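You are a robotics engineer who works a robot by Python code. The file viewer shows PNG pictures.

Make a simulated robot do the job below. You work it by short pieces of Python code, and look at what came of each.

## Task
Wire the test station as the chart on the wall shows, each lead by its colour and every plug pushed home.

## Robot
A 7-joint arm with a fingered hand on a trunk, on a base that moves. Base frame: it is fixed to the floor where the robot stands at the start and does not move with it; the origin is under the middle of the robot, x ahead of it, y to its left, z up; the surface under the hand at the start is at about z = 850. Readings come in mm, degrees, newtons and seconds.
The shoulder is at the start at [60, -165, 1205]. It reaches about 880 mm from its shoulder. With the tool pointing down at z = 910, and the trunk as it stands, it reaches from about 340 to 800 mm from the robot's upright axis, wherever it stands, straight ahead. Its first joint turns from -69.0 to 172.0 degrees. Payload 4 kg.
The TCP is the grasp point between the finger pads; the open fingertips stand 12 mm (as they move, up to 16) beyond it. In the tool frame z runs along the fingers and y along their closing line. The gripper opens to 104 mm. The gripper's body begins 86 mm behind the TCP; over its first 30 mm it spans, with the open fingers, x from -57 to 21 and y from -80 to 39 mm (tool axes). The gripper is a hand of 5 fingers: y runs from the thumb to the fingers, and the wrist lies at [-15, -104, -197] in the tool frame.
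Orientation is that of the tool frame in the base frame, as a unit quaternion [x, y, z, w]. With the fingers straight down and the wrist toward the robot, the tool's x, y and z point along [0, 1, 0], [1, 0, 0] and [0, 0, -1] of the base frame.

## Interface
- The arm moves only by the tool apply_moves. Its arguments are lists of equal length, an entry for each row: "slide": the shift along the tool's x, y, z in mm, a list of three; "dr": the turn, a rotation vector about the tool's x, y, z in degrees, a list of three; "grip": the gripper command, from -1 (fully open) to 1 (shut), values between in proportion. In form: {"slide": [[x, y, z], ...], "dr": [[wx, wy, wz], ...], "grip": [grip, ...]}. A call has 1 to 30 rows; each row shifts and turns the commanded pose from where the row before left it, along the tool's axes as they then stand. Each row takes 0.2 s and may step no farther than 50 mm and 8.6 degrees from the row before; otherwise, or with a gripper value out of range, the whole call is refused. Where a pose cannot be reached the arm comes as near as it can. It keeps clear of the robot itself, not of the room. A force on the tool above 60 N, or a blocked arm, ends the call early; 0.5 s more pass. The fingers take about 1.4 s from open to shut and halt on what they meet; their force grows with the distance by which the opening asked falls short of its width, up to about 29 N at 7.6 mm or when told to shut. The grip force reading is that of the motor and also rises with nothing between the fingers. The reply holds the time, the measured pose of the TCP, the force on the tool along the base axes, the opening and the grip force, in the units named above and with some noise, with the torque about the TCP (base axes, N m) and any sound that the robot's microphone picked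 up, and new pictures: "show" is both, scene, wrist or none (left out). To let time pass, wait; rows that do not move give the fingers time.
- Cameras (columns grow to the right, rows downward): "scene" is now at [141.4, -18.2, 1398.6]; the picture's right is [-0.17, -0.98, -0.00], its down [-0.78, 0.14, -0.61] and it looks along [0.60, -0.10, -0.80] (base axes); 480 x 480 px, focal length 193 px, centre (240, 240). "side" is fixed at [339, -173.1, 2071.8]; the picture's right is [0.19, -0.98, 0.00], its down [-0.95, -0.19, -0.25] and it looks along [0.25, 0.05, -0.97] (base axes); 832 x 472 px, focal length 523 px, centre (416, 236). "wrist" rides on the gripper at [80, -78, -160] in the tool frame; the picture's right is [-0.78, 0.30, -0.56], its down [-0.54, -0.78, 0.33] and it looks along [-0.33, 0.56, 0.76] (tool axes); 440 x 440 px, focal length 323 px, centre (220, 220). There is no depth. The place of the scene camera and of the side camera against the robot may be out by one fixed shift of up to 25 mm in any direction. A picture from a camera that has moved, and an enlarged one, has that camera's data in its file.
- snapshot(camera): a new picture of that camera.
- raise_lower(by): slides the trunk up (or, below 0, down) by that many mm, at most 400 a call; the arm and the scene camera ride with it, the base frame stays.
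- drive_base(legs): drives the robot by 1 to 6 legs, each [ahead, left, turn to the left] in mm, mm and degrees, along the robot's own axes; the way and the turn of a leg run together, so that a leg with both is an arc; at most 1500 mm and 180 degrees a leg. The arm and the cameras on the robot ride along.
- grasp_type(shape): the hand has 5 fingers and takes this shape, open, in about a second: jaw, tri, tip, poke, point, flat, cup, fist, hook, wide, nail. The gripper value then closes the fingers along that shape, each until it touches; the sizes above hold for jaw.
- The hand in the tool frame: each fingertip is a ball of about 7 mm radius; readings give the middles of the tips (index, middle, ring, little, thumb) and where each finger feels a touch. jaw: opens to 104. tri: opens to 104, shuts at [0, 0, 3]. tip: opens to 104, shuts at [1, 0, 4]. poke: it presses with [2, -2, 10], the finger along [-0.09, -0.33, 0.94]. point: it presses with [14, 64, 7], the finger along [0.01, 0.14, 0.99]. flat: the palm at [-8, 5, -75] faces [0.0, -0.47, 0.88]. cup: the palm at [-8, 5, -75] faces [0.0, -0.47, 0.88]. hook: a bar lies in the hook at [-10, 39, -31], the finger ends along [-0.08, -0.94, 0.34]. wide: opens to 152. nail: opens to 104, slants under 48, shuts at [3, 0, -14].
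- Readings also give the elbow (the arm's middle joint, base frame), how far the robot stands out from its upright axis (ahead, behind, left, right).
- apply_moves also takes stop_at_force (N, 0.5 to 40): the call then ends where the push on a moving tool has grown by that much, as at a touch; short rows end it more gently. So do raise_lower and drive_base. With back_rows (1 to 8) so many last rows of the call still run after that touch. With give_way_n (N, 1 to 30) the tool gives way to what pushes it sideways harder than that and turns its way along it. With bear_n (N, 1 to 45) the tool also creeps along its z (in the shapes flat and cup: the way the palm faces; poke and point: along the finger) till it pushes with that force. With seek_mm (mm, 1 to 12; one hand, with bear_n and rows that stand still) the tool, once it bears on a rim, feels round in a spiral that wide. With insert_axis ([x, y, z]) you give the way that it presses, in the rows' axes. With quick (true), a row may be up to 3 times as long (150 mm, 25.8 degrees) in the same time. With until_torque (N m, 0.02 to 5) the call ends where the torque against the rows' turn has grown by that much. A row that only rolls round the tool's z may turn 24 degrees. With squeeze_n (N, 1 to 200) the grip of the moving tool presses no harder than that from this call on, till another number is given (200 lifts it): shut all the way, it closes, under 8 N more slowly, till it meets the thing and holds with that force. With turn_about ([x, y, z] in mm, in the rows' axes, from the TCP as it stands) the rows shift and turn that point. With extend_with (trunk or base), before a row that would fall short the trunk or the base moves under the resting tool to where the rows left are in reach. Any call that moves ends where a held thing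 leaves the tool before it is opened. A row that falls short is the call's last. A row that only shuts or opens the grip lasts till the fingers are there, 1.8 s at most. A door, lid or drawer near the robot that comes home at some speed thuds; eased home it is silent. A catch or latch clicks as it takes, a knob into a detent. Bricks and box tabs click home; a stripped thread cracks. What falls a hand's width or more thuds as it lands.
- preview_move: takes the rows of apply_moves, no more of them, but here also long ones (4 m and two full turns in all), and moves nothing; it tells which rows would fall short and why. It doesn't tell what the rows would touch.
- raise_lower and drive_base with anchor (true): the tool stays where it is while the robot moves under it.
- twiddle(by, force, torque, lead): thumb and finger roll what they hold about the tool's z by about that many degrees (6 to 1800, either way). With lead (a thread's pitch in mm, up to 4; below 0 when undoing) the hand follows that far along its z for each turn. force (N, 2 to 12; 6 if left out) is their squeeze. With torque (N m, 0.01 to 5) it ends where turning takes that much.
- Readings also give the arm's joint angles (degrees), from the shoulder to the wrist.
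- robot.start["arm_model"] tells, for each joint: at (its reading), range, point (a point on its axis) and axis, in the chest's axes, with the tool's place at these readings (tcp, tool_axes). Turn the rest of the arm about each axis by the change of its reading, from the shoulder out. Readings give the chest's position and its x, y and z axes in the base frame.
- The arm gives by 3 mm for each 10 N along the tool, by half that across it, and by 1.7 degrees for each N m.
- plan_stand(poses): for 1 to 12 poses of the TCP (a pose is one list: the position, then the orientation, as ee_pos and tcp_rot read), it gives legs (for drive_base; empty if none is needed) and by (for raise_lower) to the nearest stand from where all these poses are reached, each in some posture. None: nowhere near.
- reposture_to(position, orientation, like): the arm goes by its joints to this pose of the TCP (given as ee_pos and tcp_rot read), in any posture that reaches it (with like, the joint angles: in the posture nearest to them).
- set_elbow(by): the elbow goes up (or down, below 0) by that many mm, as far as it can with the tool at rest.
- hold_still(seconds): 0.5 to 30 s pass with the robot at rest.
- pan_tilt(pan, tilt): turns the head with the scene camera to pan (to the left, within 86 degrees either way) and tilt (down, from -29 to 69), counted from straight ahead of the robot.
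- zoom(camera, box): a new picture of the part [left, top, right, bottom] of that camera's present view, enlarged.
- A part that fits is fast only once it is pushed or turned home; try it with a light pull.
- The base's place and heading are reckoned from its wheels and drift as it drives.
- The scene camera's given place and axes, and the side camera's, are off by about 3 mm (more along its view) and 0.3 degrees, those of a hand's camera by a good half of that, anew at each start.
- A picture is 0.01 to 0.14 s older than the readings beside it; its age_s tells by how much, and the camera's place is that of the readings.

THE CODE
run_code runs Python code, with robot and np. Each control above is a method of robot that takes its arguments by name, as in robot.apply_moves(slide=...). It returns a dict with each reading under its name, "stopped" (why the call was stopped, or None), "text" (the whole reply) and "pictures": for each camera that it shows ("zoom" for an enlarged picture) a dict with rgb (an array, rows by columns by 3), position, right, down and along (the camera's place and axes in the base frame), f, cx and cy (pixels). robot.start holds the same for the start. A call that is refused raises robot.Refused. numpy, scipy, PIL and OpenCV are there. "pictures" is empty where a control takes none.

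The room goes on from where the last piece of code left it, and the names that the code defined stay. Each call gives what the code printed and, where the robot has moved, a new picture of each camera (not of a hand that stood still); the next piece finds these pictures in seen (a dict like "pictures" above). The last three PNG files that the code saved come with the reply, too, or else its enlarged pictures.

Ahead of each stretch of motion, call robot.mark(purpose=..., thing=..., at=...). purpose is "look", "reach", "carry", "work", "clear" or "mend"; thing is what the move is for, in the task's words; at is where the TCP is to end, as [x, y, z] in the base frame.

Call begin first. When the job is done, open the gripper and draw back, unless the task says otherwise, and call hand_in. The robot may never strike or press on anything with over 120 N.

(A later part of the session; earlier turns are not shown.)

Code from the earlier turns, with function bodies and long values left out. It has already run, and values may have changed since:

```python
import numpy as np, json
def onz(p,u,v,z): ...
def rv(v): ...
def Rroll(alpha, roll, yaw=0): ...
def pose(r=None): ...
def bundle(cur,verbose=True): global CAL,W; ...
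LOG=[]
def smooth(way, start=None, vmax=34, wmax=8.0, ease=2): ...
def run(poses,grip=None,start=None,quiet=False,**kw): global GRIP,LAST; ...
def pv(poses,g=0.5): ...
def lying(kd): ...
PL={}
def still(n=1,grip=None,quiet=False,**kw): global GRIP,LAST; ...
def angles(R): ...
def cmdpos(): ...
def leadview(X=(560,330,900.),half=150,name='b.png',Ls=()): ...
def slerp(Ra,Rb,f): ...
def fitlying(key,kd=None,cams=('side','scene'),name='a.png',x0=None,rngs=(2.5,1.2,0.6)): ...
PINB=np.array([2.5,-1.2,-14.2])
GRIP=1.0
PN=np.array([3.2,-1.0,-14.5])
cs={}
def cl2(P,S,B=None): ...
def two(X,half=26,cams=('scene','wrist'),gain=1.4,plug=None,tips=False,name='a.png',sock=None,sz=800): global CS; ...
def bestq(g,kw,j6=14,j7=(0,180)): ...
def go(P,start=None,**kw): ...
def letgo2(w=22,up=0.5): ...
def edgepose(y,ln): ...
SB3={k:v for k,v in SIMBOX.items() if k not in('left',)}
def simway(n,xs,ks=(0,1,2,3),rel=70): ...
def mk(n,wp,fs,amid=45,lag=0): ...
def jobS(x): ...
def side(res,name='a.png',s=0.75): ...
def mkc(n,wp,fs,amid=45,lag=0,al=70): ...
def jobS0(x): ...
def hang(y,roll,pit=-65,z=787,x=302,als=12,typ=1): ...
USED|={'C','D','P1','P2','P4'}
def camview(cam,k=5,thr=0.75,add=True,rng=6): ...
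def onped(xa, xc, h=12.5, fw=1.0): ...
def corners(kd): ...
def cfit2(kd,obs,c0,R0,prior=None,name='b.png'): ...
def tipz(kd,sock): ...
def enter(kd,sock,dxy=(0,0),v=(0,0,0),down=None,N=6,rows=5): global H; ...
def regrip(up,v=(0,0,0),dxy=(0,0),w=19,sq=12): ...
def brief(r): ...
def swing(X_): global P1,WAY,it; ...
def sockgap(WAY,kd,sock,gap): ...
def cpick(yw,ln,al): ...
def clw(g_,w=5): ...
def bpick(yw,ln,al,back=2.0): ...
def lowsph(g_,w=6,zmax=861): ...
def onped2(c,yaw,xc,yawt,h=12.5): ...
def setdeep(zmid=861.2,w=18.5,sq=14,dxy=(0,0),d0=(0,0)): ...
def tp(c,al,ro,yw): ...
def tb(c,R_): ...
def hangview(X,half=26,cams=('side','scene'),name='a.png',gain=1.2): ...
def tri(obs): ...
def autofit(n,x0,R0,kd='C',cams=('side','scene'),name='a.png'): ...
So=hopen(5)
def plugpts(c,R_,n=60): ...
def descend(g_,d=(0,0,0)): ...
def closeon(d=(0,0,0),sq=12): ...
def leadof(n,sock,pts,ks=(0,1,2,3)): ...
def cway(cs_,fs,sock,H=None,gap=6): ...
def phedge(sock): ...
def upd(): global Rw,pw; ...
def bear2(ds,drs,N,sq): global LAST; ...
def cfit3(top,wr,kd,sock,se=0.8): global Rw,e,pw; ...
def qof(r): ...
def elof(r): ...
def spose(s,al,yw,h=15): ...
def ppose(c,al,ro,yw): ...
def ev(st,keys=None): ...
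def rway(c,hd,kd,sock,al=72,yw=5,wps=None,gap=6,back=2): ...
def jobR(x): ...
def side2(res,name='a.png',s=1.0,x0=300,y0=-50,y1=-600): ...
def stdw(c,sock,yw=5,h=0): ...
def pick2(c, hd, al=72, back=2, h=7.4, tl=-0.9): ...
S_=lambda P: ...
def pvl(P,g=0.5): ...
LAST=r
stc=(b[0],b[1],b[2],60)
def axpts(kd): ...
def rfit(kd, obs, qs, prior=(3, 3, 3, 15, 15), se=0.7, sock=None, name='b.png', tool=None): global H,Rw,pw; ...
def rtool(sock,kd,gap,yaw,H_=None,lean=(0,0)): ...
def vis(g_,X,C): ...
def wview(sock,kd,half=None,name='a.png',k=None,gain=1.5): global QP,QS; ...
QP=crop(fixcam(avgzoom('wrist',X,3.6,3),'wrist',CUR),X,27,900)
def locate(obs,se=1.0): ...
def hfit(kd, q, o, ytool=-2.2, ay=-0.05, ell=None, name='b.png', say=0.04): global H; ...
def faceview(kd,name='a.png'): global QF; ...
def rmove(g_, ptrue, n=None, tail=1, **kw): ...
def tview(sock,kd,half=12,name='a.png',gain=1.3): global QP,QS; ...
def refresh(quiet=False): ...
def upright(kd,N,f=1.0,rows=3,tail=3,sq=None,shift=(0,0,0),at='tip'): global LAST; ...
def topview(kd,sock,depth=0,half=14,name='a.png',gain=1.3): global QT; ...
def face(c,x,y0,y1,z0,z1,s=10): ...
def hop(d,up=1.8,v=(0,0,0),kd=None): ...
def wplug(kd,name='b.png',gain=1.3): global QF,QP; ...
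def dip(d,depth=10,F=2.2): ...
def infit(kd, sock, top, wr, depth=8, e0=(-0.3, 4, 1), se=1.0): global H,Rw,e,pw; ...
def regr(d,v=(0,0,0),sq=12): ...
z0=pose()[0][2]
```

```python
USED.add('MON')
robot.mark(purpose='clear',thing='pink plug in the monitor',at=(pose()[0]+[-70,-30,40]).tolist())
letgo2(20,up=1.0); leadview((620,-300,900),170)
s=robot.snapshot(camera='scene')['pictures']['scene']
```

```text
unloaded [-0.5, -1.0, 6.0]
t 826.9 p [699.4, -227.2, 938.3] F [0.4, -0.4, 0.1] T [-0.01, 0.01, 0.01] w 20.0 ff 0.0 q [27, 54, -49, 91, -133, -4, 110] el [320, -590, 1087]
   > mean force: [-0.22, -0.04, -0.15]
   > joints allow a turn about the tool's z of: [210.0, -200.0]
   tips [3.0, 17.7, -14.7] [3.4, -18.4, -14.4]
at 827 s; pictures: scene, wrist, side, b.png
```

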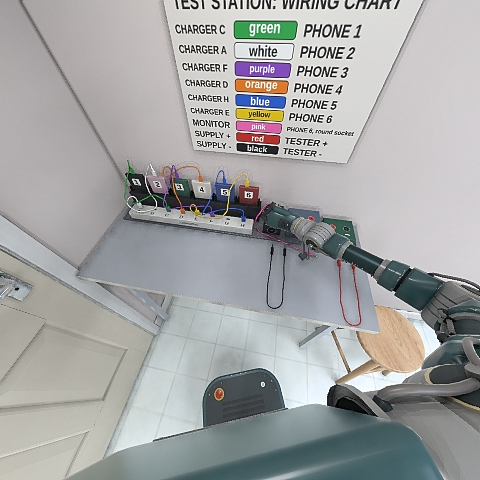

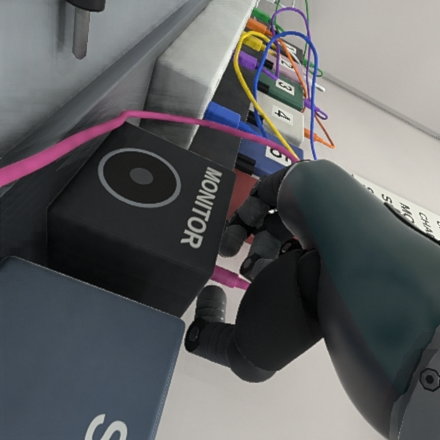

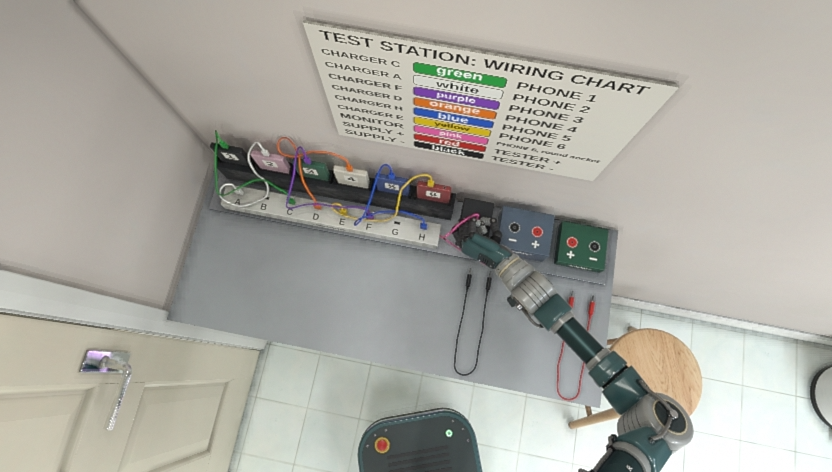

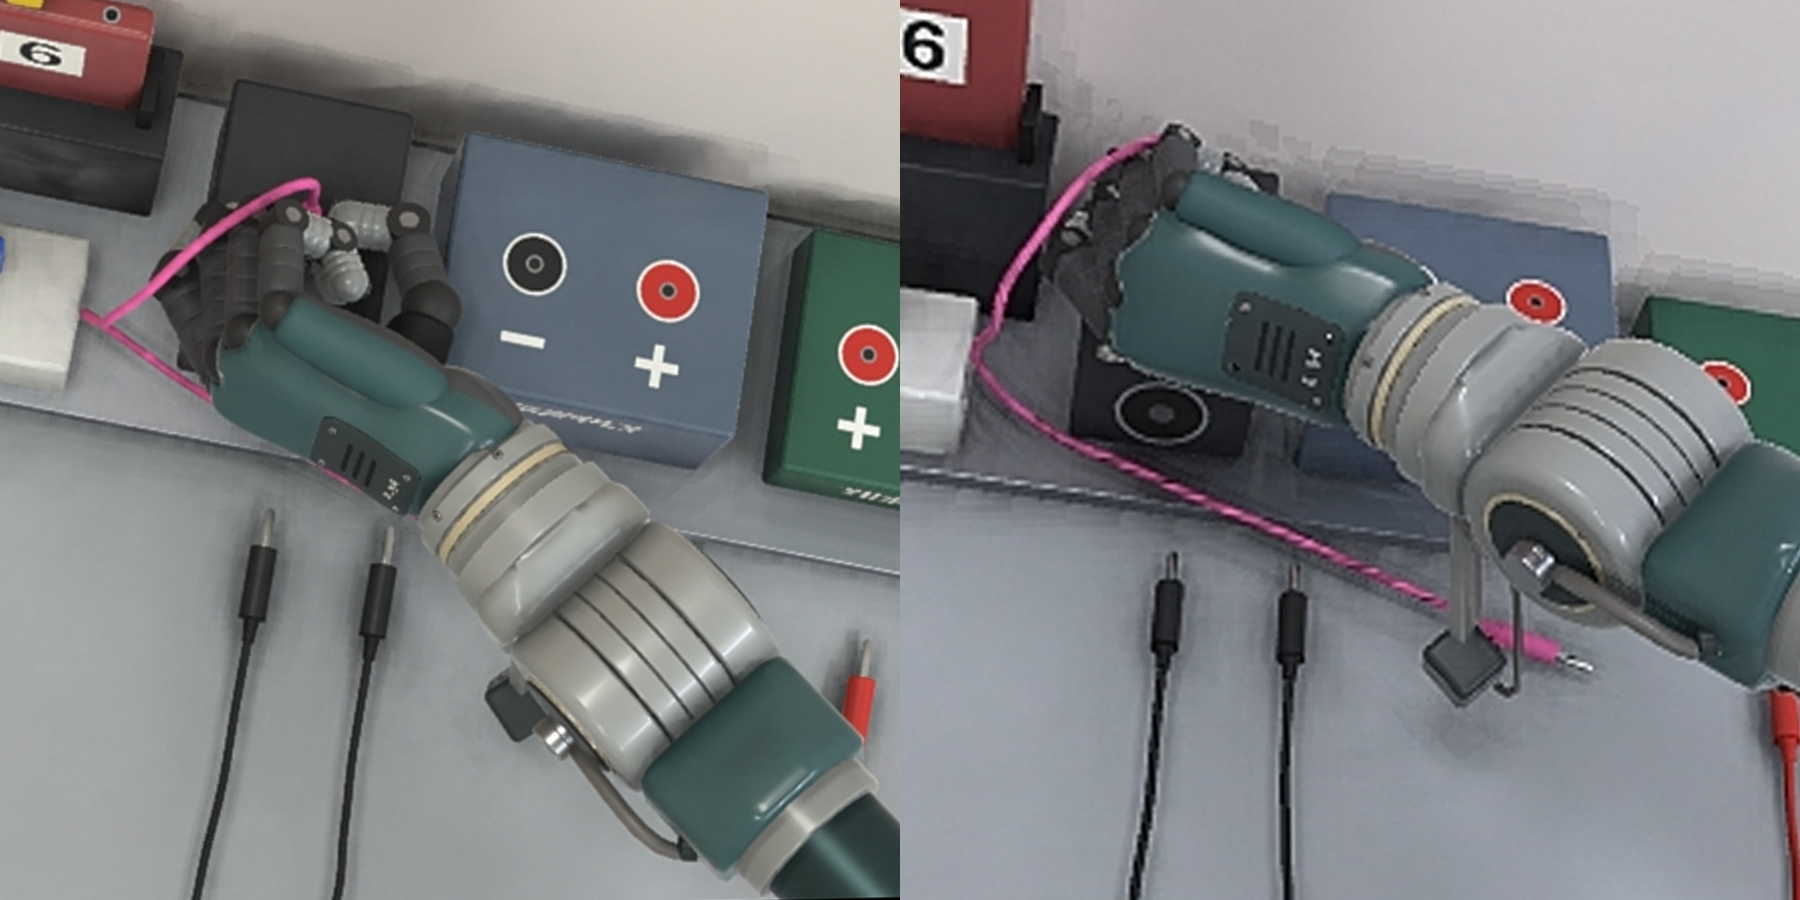

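```python
a_=onz(cs['sceneq'],625,643,854.5); b_=onz(cs['sceneq'],690,665,854.5); hd=np.degrees(np.arctan2(*(b_-a_)[1::-1])); print(a_,hd)
PL['pink2']=fitlying('pink2','J',cams=('scene',),x0=[a_[0],a_[1],hd],name='b.png'); xw=PL['pink2']
for al in (72,78,84,90): g=pick2(xw,xw[2],al,2.5); print(al,np.round(angles(g[1])),bestq(g,dict(base=stc[:3],dz=stc[3]),j6=10,j7=(-180,180)),cl2([g],So,SB3))
```

```text
[ 574.5  -378.68  854.5 ] -103.78764603283456
pink2 [ 574.54 -379.48 -106.66] was [ 574.5  -378.68 -103.79] fit 0.79
72 [  72.   87. -110.] (np.float64(21.6272469758257), [80, 35, -125, 48, -51, 93, 47], [456, -449, 1203]) {'table': (-0.6, 0, [3, -19, -14]), 'wall': (2.7, 0, [-15, -104, -197]), 'board': (-4.8, 0, [2, -44, -18]), 'sup': (-0.4, 0, [-15, -35, -110])}
78 [  78.   86. -111.] (np.float64(24.54525204106301), [80, 39, -122, 52, -51, 90, 44], [451, -471, 1208]) {'table': (-0.7, 0, [3, -19, -14]), 'wall': (7.8, 0, [-15, -104, -197]), 'board': (-4.6, 0, [2, -44, -18]), 'sup': (4.6, 0, [-15, -35, -110])}
84 [  84.   82. -115.] (np.float64(27.00358815783511), [79, 42, -119, 55, -51, 88, 41], [445, -492, 1209]) {'table': (-0.7, 0, [3, -19, -14]), 'wall': (13.1, 0, [-15, -104, -197]), 'board': (-4.5, 0, [2, -44, -18]), 'sup': (8.9, 0, [-15, -35, -110])}
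90 [ 89.   0. 163.] (np.float64(29.01527911078483), [78, 46, -115, 57, -51, 86, 38], [437, -511, 1207]) {'table': (-0.8, 0, [3, -19, -14]), 'board': (-4.5, 0, [2, -44, -18]), 'sup': (10.8, 0, [4, -45, -50])}
at 827 s; pictures: b.png
```

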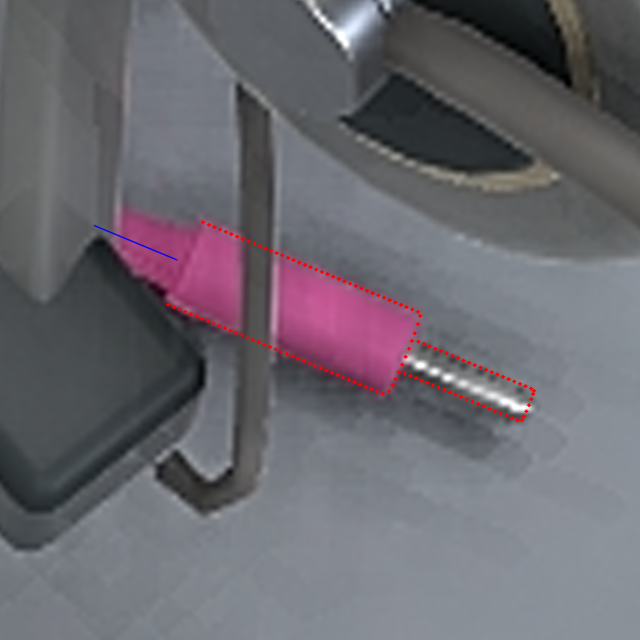

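```python
q=cs['sideq']; print('board edge',[onz(q,u,v,855.5).round(1) for u,v in ((100,421),(800,552))])
xw=PL['pink2']; g=pick2(xw,xw[2]-3,84,2.5); yt=g[1][:,1]*[1,1,0]; yt/=np.linalg.norm(yt); pre=(g[0]+yt*7+[0,0,26],g[1])
refresh(True); p,R=pose(); pc=cmdpos(); zh=R[:,2]*[1,1,0]; zh/=np.linalg.norm(zh)
way=[(pc-zh*16+[0,0,2],R),(pc-zh*50+[0,-14,8],slerp(R,g[1],.04)),(np.array([590,-300,965.]),slerp(R,g[1],.35)),(np.array([548,-365,935.]),slerp(R,g[1],.8)),pre]
P=smooth(way,start=(pc,R)); print(len(P),cl2(P[2:],So,SB3),pv(P+[g]))
robot.mark(purpose='reach',thing='pink lead, second plug',at=g[0].tolist())
r=go(P,start=(pc,R)); refresh(); xw=fitlying('pink2','J',cams=('wrist',),x0=xw+[0,-3,0],name='b.png'); leadview((620,-300,900),170,name='a.png')
```

```text
board edge [array([ 615.2, -169.2,  855.5]), array([ 617.8, -449.9,  855.5])]
16 {} would fall short: row 7, 8, 9, 10, 11, 12, 13, 14, 15, 16 (row 7: joint 3, 5 at its end (1 is at the shoulder); short by 15.0 mm and 8.0 degrees; another posture of the arm reaches the last pose; with extend_with the robot looks for a place from which the rows are in reach)
NOT RUN: would fall short: row 7, 8, 9, 10, 11, 12, 13, 14, 15, 16 (row 7: joint 3, 5 at its end (1 is at the shoulder); short by 15.0 mm and 8.0 degrees; another posture of the arm reaches the last pose; with extend_with the robot looks for a place from which the rows are in reach)
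pose moved [0. 0. 0.] [-0.  0. -0.]
pink2 [ 574.54 -382.48 -106.66] was [ 574.54 -382.48 -106.66] fit 1.0
at 827 s; pictures: scene, wrist, side, b.png, a.png
```

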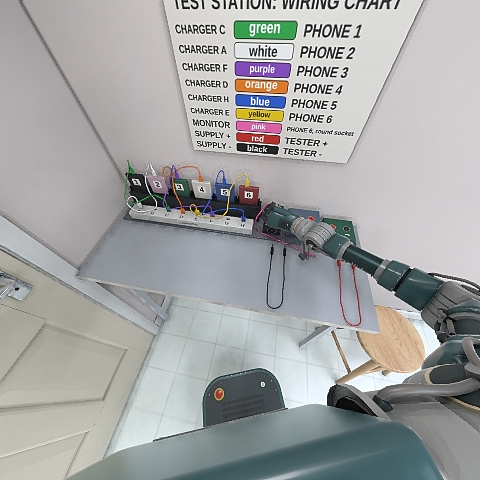

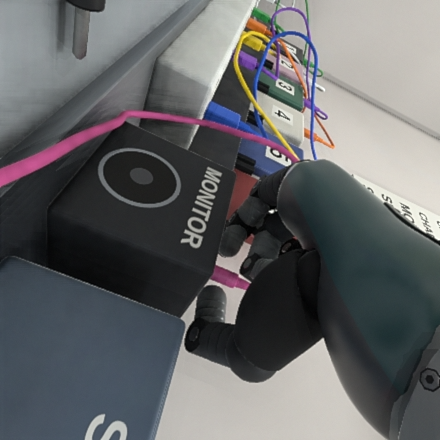

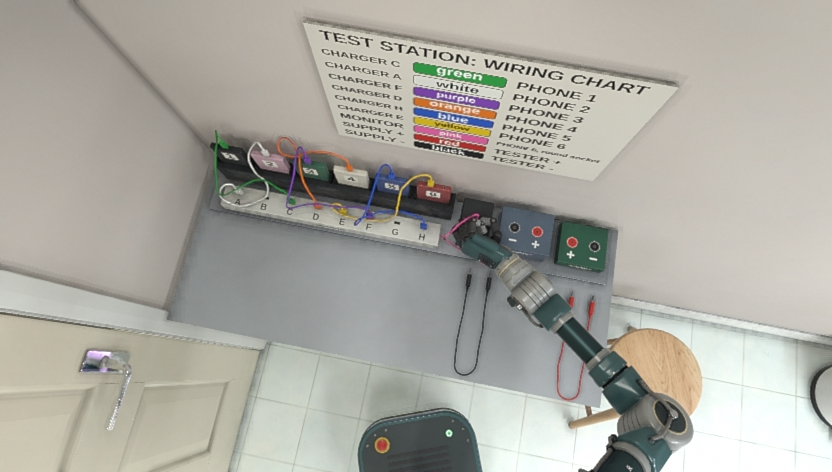

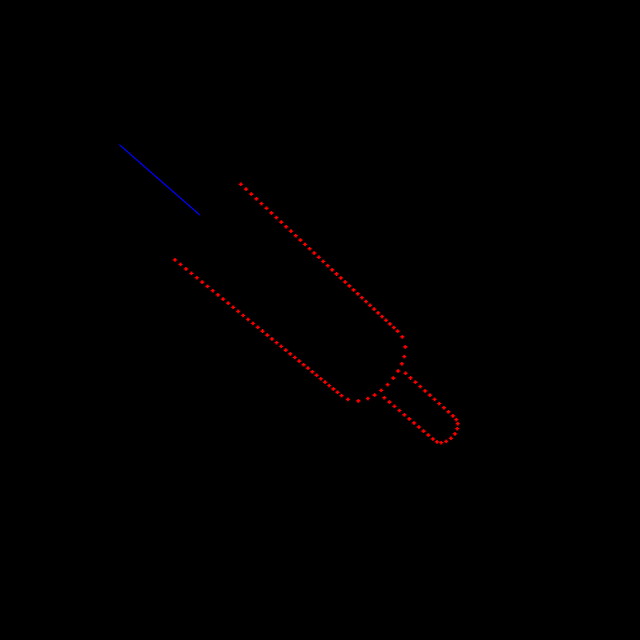

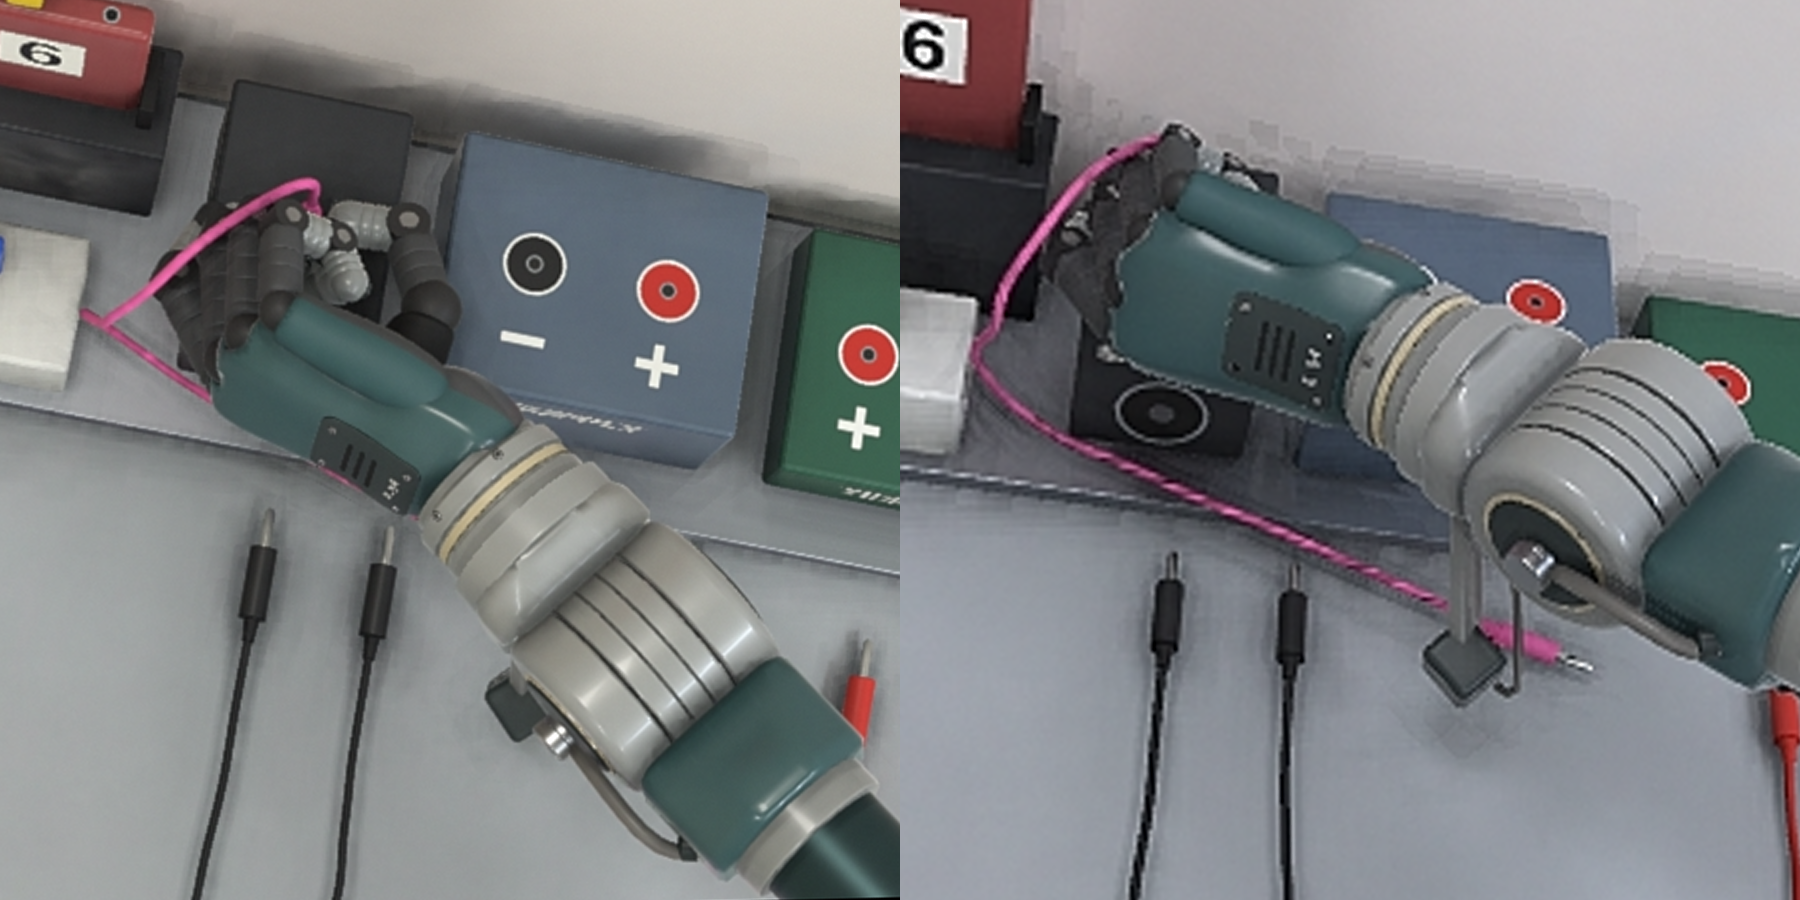

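```python
xw=PL['pink2']
def tryways(ws,start=None,end=()):
    for i,w in enumerate(ws):
        P=smooth(w,start=start); t_=pv(P+list(end)); print(i,len(P),cl2(P[2:],So,SB3),t_[:90])
ws=[]
for a1,r1,y1,a2,r2,y2 in [(24,-92,14,45,-125,10),(24,-90,20,45,-110,20),(22,-95,12,40,-135,5),(26,-88,16,50,-110,5)]:
    ws.append([(pc-zh*16+[0,0,2],R),(pc-zh*50+[0,-14,6],Rroll(a1,r1,y1)),(np.array([590,-285,965.]),Rroll(a2,r2,y2)),(np.array([548,-360,935.]),slerp(Rroll(a2,r2,y2),g[1],.75)),pre])
tryways(ws,(pc,R),[g])
```

```text
0 17 {'mon': (11.9, 0, [3, 18, -13])} every row is in reach
1 16 {'mon': (11.3, 0, [3, 18, -13]), 'sup': (14.5, 0, [2, -32, -16])} would fall short: row 6, 7, 8, 9, 10, 11, 12, 13, 14, 15, 16 (row 6: joint 3, 5, 7 at its 
2 17 {'mon': (11.8, 0, [3, 18, -13])} every row is in reach
3 17 {'mon': (12.1, 0, [3, 18, -13]), 'sup': (14.1, 0, [2, -44, -18])} every row is in reach
at 827 s; pictures: scene, wrist, side
```

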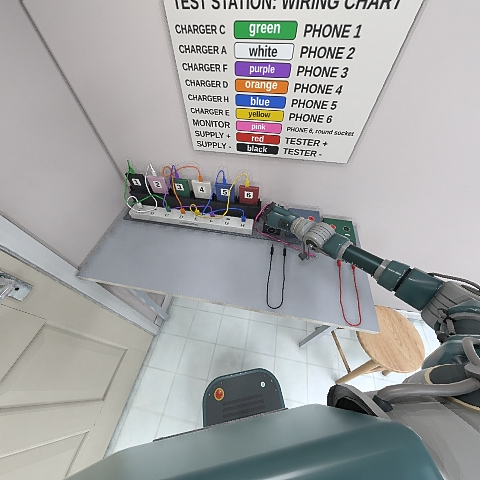

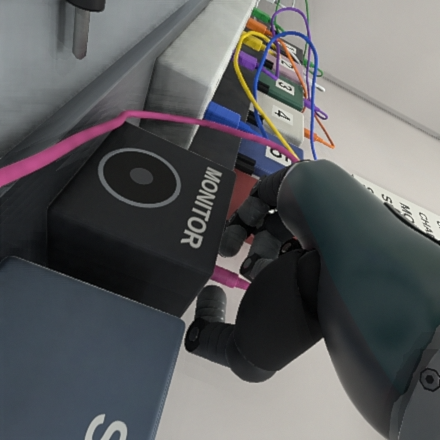

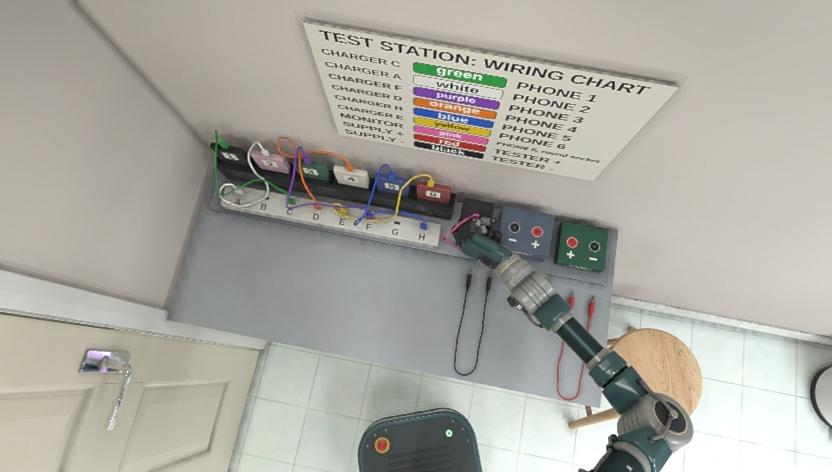

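```python
P=smooth(ws[2],start=(pc,R)); r=go(P,start=(pc,R)); refresh(); xw=fitlying('pink2','J',cams=('wrist',),x0=xw+[0,-3,0],name='b.png'); leadview((620,-300,900),170,name='a.png')
```

```text
t 830.8 p [567.1, -373.1, 870.3] F [0.4, 0.1, 0.5] T [0.04, 0.01, -0.01] w 20.0 ff 0.0 q [54, 46, -63, 61, -84, 106, 55] el [403, -523, 1137]
   > joints allow a turn about the tool's z of: [100.0, -240.0]
   tips [3.0, 17.7, -14.7] [3.4, -18.4, -14.4]
   err [-0.69  0.23  1.26] [0.22 0.26 0.29]
pose moved [ 1.7  0.4 -1.6] [-0.03 -0.02 -0.02]
pink2 [ 576.49 -382.49 -108.03] was [ 574.54 -382.48 -106.66] fit 0.86
at 831 s; pictures: scene, wrist, side, b.png, a.png
```

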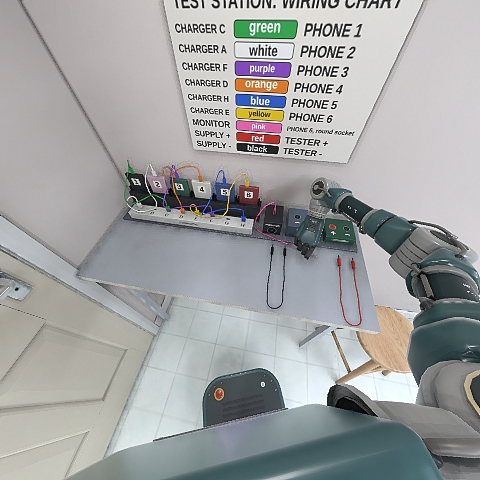

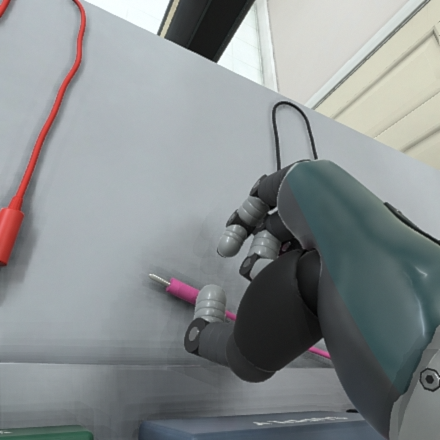

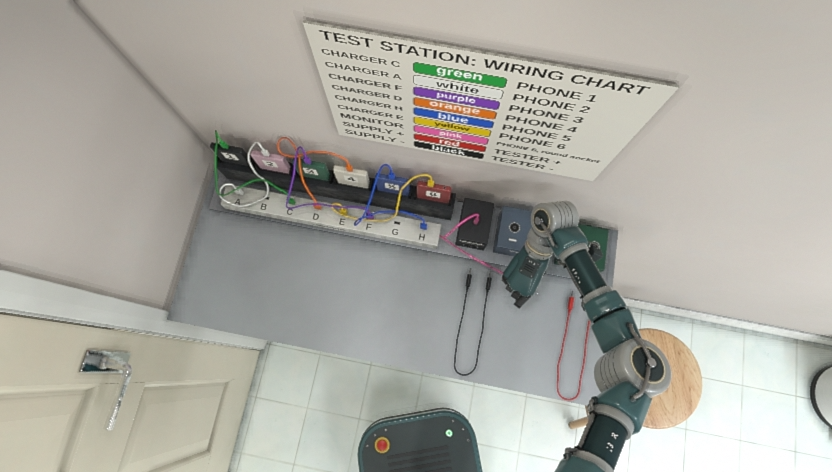

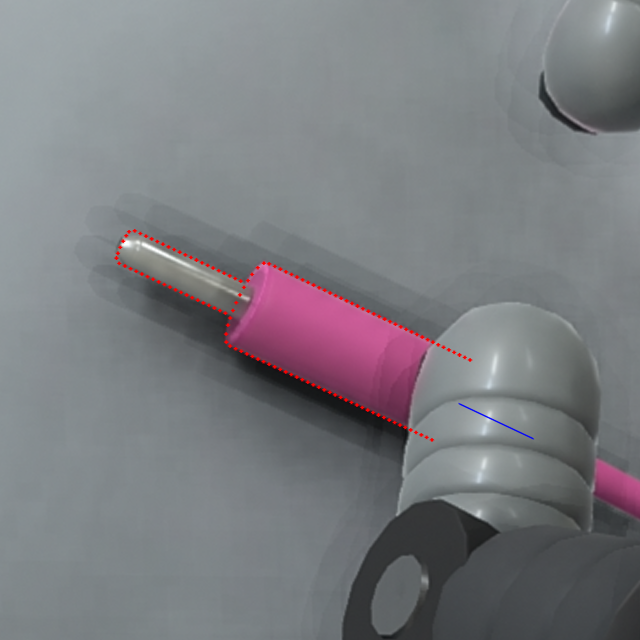

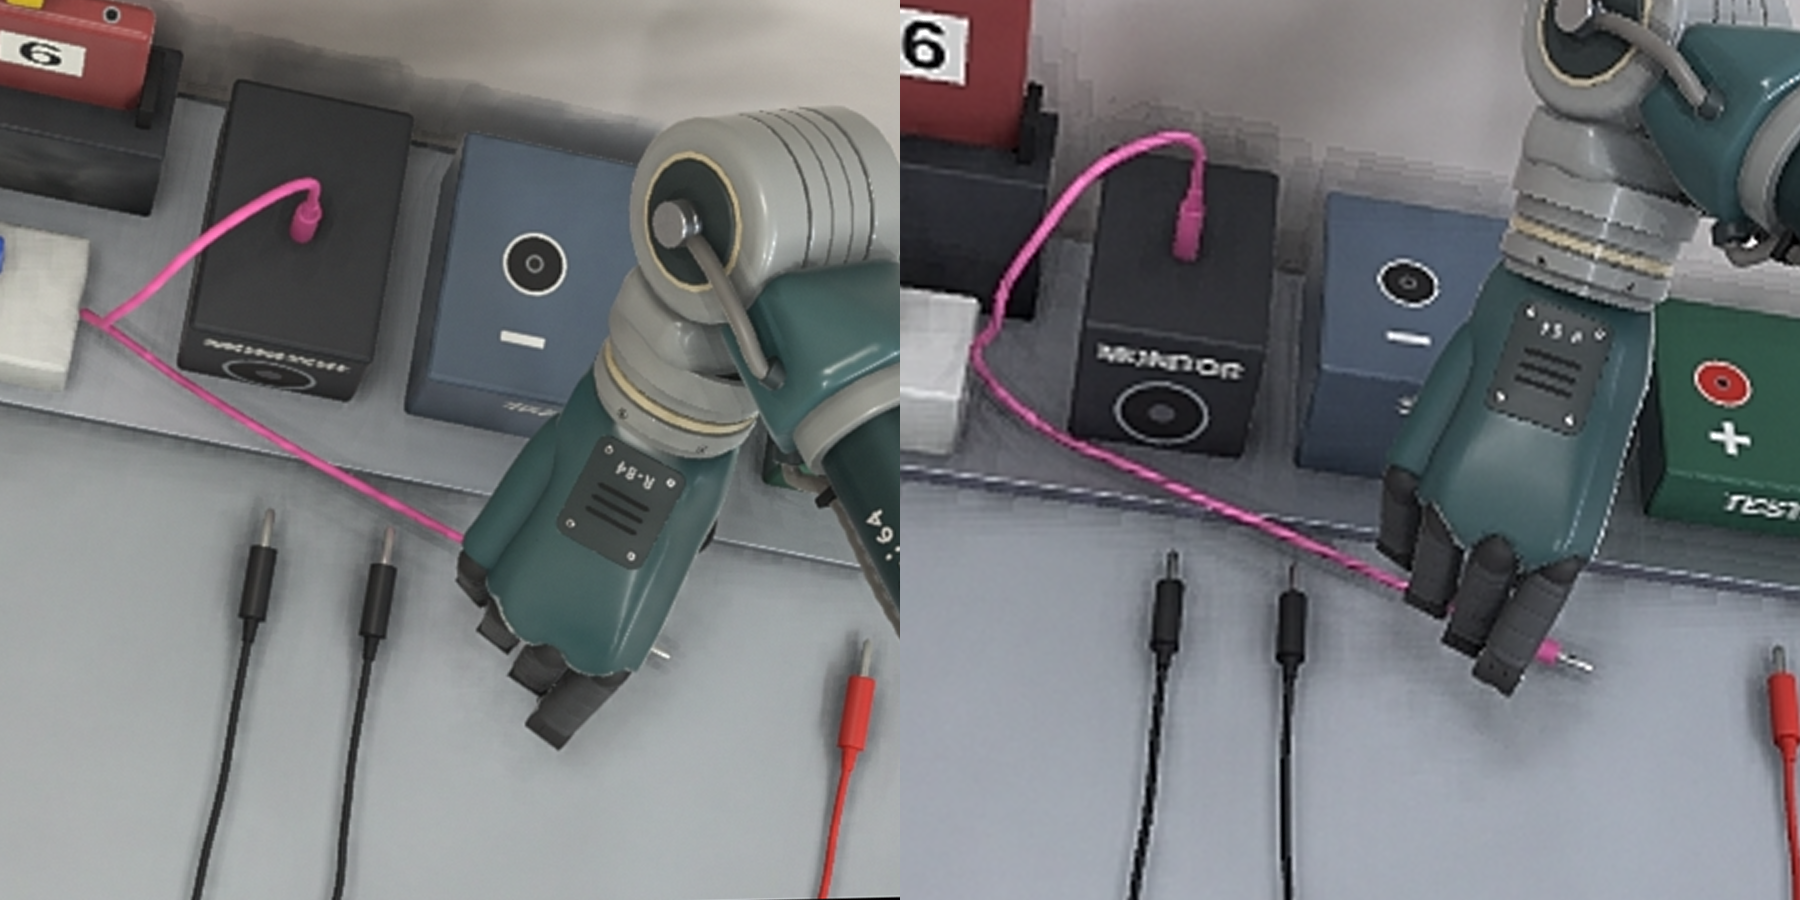

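```python
g=pick2(xw,xw[2]-2,84,2.5); yt=g[1][:,1]*[1,1,0]; yt/=np.linalg.norm(yt); p,R=pose(); print(g[0],p)
P=[(g[0]+yt*a+[0,0,h],g[1]) for a,h in ((5.5,18),(4.8,12),(4.8,7),(5,4),(6.5,2.6),(8.5,1.4),(9.5,0),(9.5,-1.2),(9.5,-2.5))]
r=run(P,start=(p,R),stop_at_force=2.0)
def shut(sq=6,w=None):
    global LAST,GRIP
    r=robot.apply_moves(slide=[[0,0,0]]*3,dr=[[0,0,0]]*3,grip=[GRIP,GRIP,1],bear_n=3,insert_axis=(pose()[1].T@[0,0,-1.0]).tolist(),squeeze_n=sq); LAST=r; LOG.append(r); GRIP=1.0; brief(r)
refresh(); print(pose()[0]-g[0],(pose()[0]-g[0])@yt); pw,Rw=lying('J')(xw); two(pw+yt*5,32,cams=('scene','wrist'),plug=('J',pw,Rw),tips=True)
```

```text
[ 576.36 -378.71  843.04] [ 568.78 -372.74  868.66]
t 833.5 p [566.0, -376.4, 842.0] F [0.2, 0.2, 0.3] T [-0.01, -0.01, 0.01] w 20.0 ff 0.1 q [53, 45, -64, 58, -85, 104, 53] el [401, -520, 1124]
   > touch: [-, -, -, -, [-2.0, -20.2, -7.1]]
   > joints allow a turn about the tool's z of: [110.0, -240.0]
   > stopped in row 9: the force on the tool changed by as much as was asked; the commanded pose now lies on the row's line, as far along as the tool got
   tips [3.0, 17.7, -14.7] [3.4, -18.4, -14.4]
   err [-1.44 -0.96  1.46] [ 0.12 -0.25  0.11]
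pose moved [0.5 0.4 1.8] [0.09 0.12 0.01]
[-9.83  2.74  0.81] 10.173743209108805
at 834 s; pictures: scene, wrist, side, a.png
```

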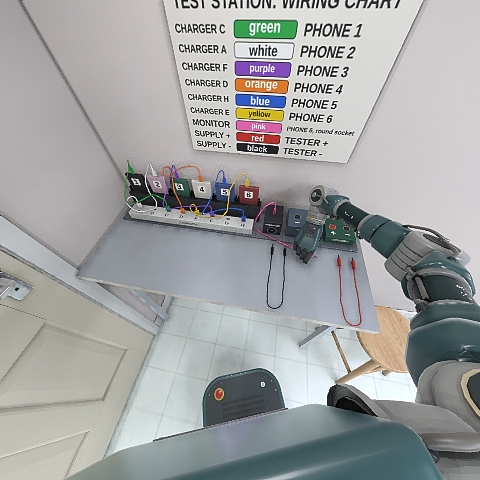

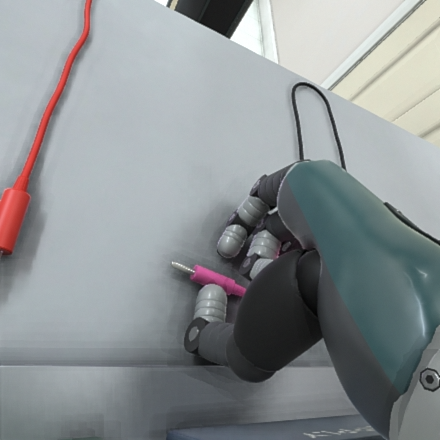

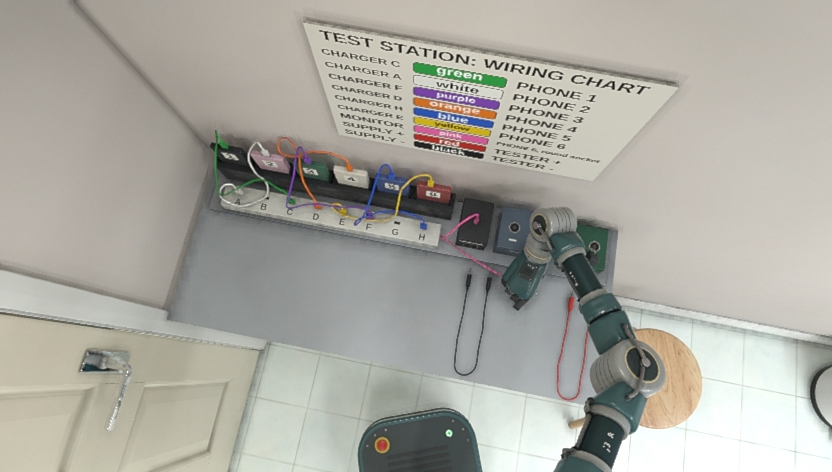

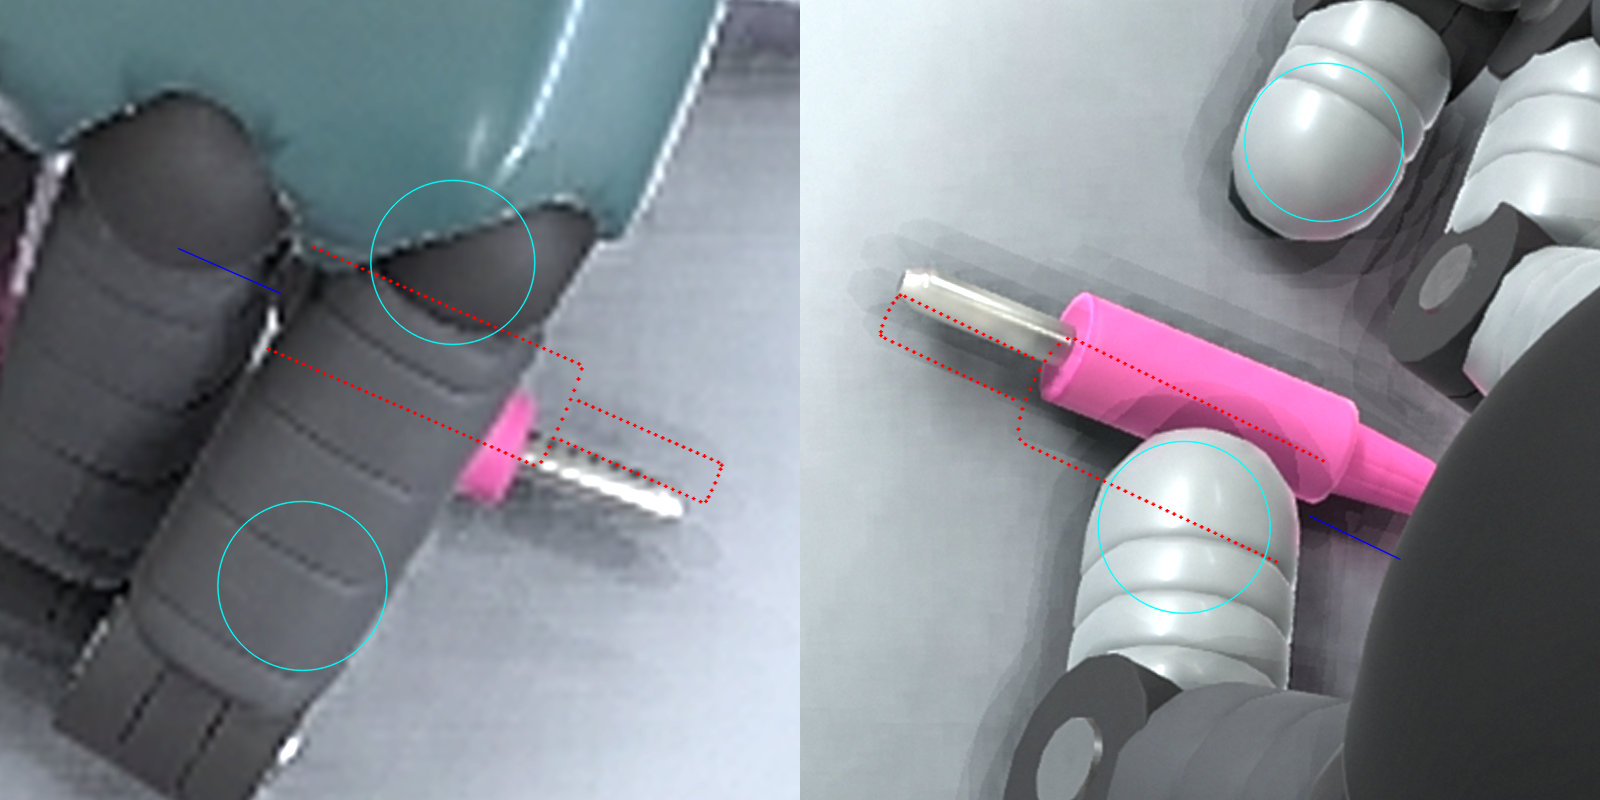

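```python
import time, inspect
robot.mark(purpose='reach',thing='pink lead, second plug',at=[566,-376,843])
shut(6)
p,R=pose(); pc=cmdpos(); print(p,pc)
robot.mark(purpose='carry',thing='pink lead, second plug to Phone 6',at=[720,-145,1050])
r=run([(pc+[0,0,h],R) for h in (0,3,9,17,25)],start=(pc,R),squeeze_n=9)
refresh(); upd()
```

```text
t 834.6 p [566.4, -375.9, 841.7] F [0.4, 0.7, 4.4] T [0.01, -0.02, -0.01] w 10.0 ff 0.1 q [53, 45, -64, 58, -85, 104, 52] el [403, -518, 1124]
   > mean force: [0.52, -0.48, 2.48]
   > touch: [[3.2, 10.0, -6.7], -, -, -, [-1.4, -13.8, -7.6]]
   > joints allow a turn about the tool's z of: [110.0, -240.0]
   tips [2.7, 10.5, -14.3] [2.1, -13.0, -15.4]
[ 566.4 -375.9  841.7] [ 567.02 -376.45  840.98]
t 836.0 p [565.8, -376.0, 866.8] F [0.5, 0.7, -0.6] T [0.03, 0.01, 0.03] w 1.3 ff 8.6 q [54, 47, -63, 62, -84, 105, 55] el [400, -527, 1132]
   > touch: [[2.0, 1.6, -11.5], -, -, -, [3.9, -6.4, -12.7]]
   > joints allow a turn about the tool's z of: [100.0, -240.0]
   tips [4.3, 6.4, -12.9] [2.4, -11.7, -15.4]
   err [-1.22  0.45  0.82] [-0.03 -0.16  0.01]
pose moved [ 0.4  0.7 -0.6] [0.13 0.02 0.03]
at 836 s; pictures: scene, wrist, side
```

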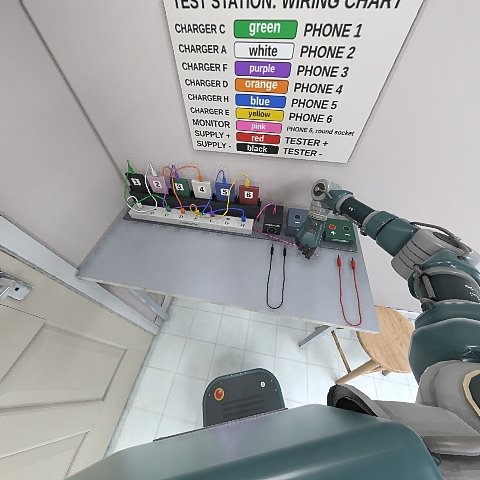

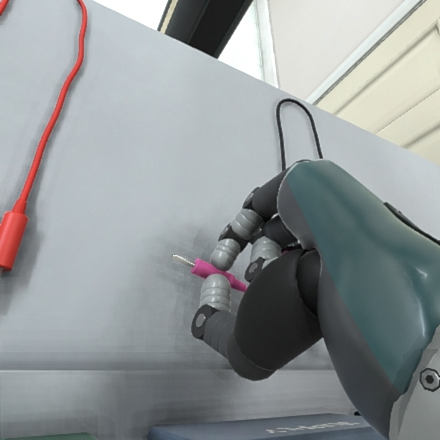

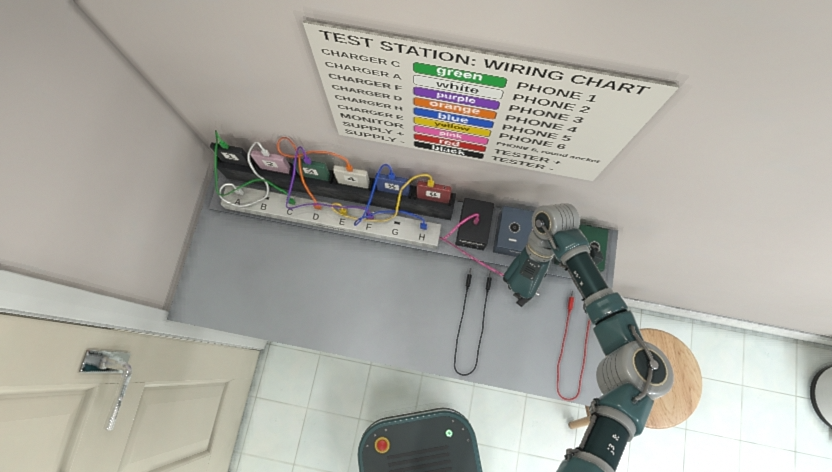

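```python
def mkH(c,a):
    a=np.array(a,float); a/=np.linalg.norm(a); y=np.array([0,1.,0]); y-=a*(a@y); y/=np.linalg.norm(y); return (np.array(c,float),np.c_[a,y,np.cross(a,y)])
H=mkH((4.2,-2.3,-9),(0.99,-0.05,0.12)); upd(); wplug('J'); print(PN,PINB)
```

```text
[  3.2  -1.  -14.5] [  2.5  -1.2 -14.2]
at 836 s; pictures: b.png
```

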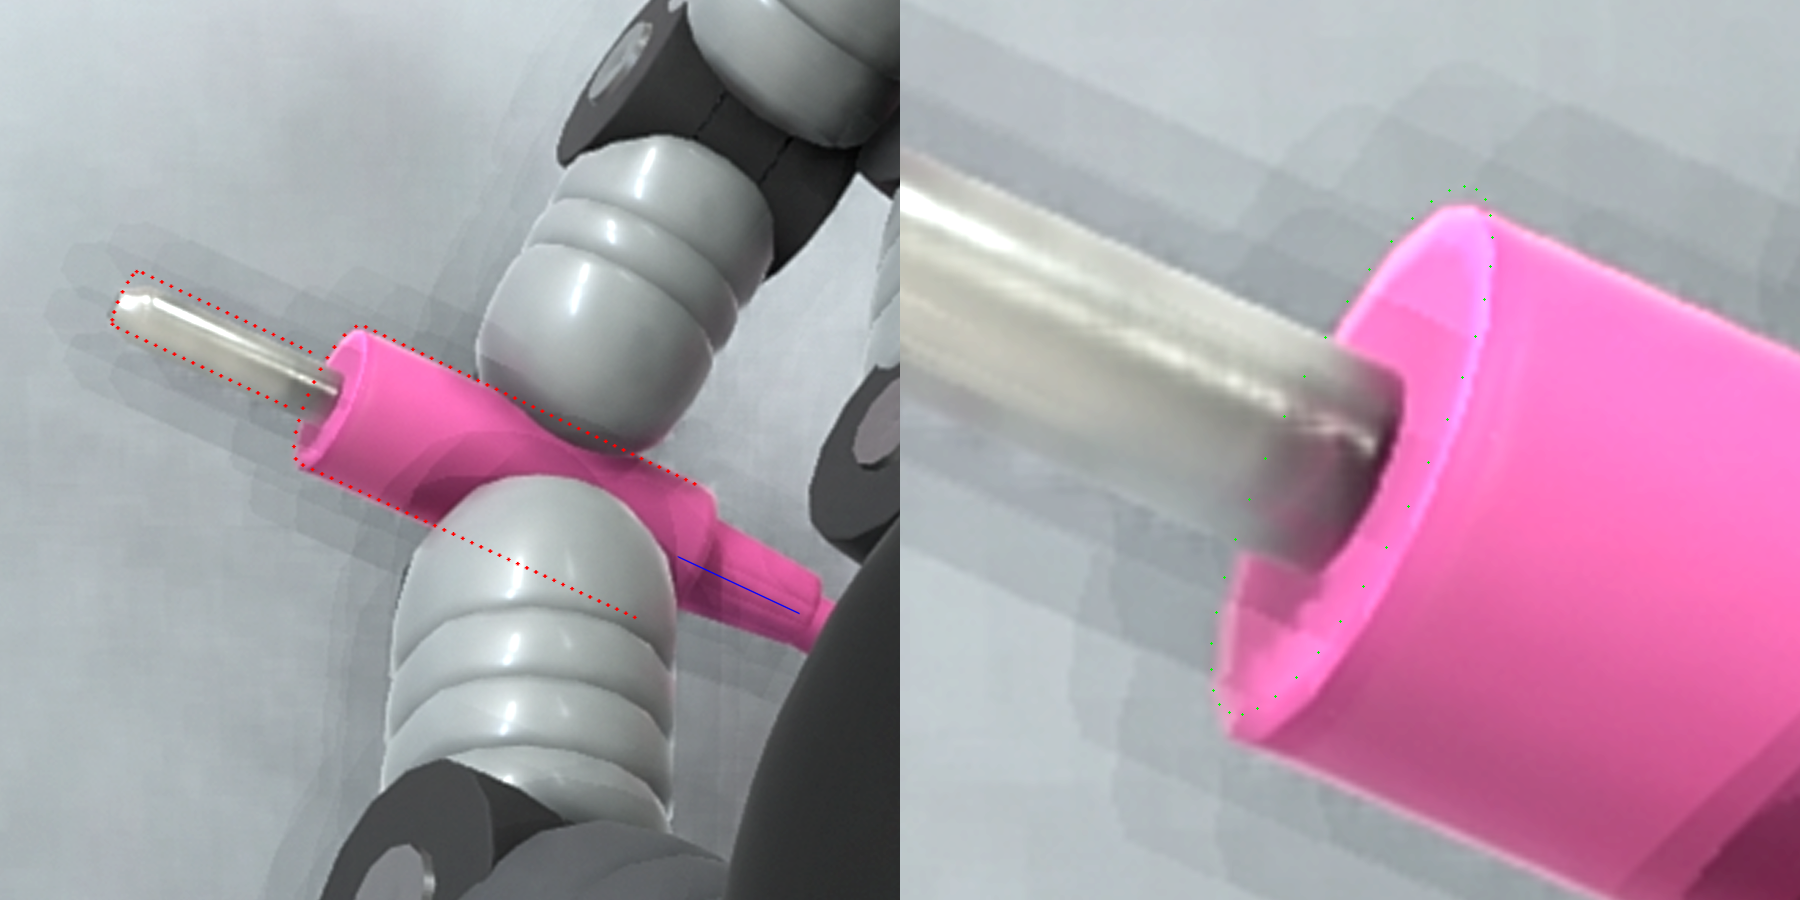

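```python
hfit('J',QP,dict(tip=(119,299),front=(333,401),rear=(692,550),rel=(810,610)),ytool=-2.4,ell=15.5,say=0.1)
print(W['J6'],W['P6']); print(SB3)
```

```text
H [ 4.   -2.4  -9.74] [ 0.99 -0.07  0.13] face angle 15.4 res [-0.4  0.4  1.4 -1.4 -1.4  1.7  0.4 -0.5 -0.  -0.2 -0.1]
[ 719.71 -145.18 1015.81] [ 719.6  -115.15 1015.81]
{'table': (array([ 338. , -574.4,  800. ]), array([758. , 439.6, 850.2])), 'wall': (array([  758. , -1994.4,     0. ]), array([ 900. ,  905.6, 2500. ])), 'charger': (array([ 619.26, -154.69,  850.  ]), array([674.26, 365.24, 894.79])), 'rack': (array([ 697.36, -182.4 ,  850.  ]), array([753. , 386.6, 936. ])), 'board': (array([ 614. , -556.4,  850. ]), array([750. , 405.6, 855.5])), 'ph1': (array([713.4 , 299.24, 900.  ]), array([ 725.4 ,  373.24, 1016.  ])), 'ph2': (array([713.4 , 207.04, 900.  ]), array([ 725.4 ,  281.04, 1016.  ])), 'ph3': (array([713.4 , 114.83, 900.  ]), array([ 725.4 ,  188.83, 1016.  ])), 'ph4': (array([713.4 ,  22.63, 900.  ]), array([ 725.4 ,   96.63, 1016.  ])), 'ph5': (array([713.4 , -69.58, 900.  ]), array([ 725.4 ,    4.42, 1016.  ])), 'ph6': (array([ 713.4 , -153.79,  900.  ]), array([ 725.4 ,  -79.79, 1016.  ])), 'mon': (array([ 642.26, -260.89,  850.  ]), array([ 737.74, -193.15,  925.8 ])), 'sup': (array([ 642.1 , -402.74,  850.  ]), array([ 738.34, -284.52,  920.6 ])), 'tes': (array([ 645.01, -538.28,  850.  ]), array([ 738.59, -429.82,  890.6 ]))}
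at 836 s; pictures: b.png
```

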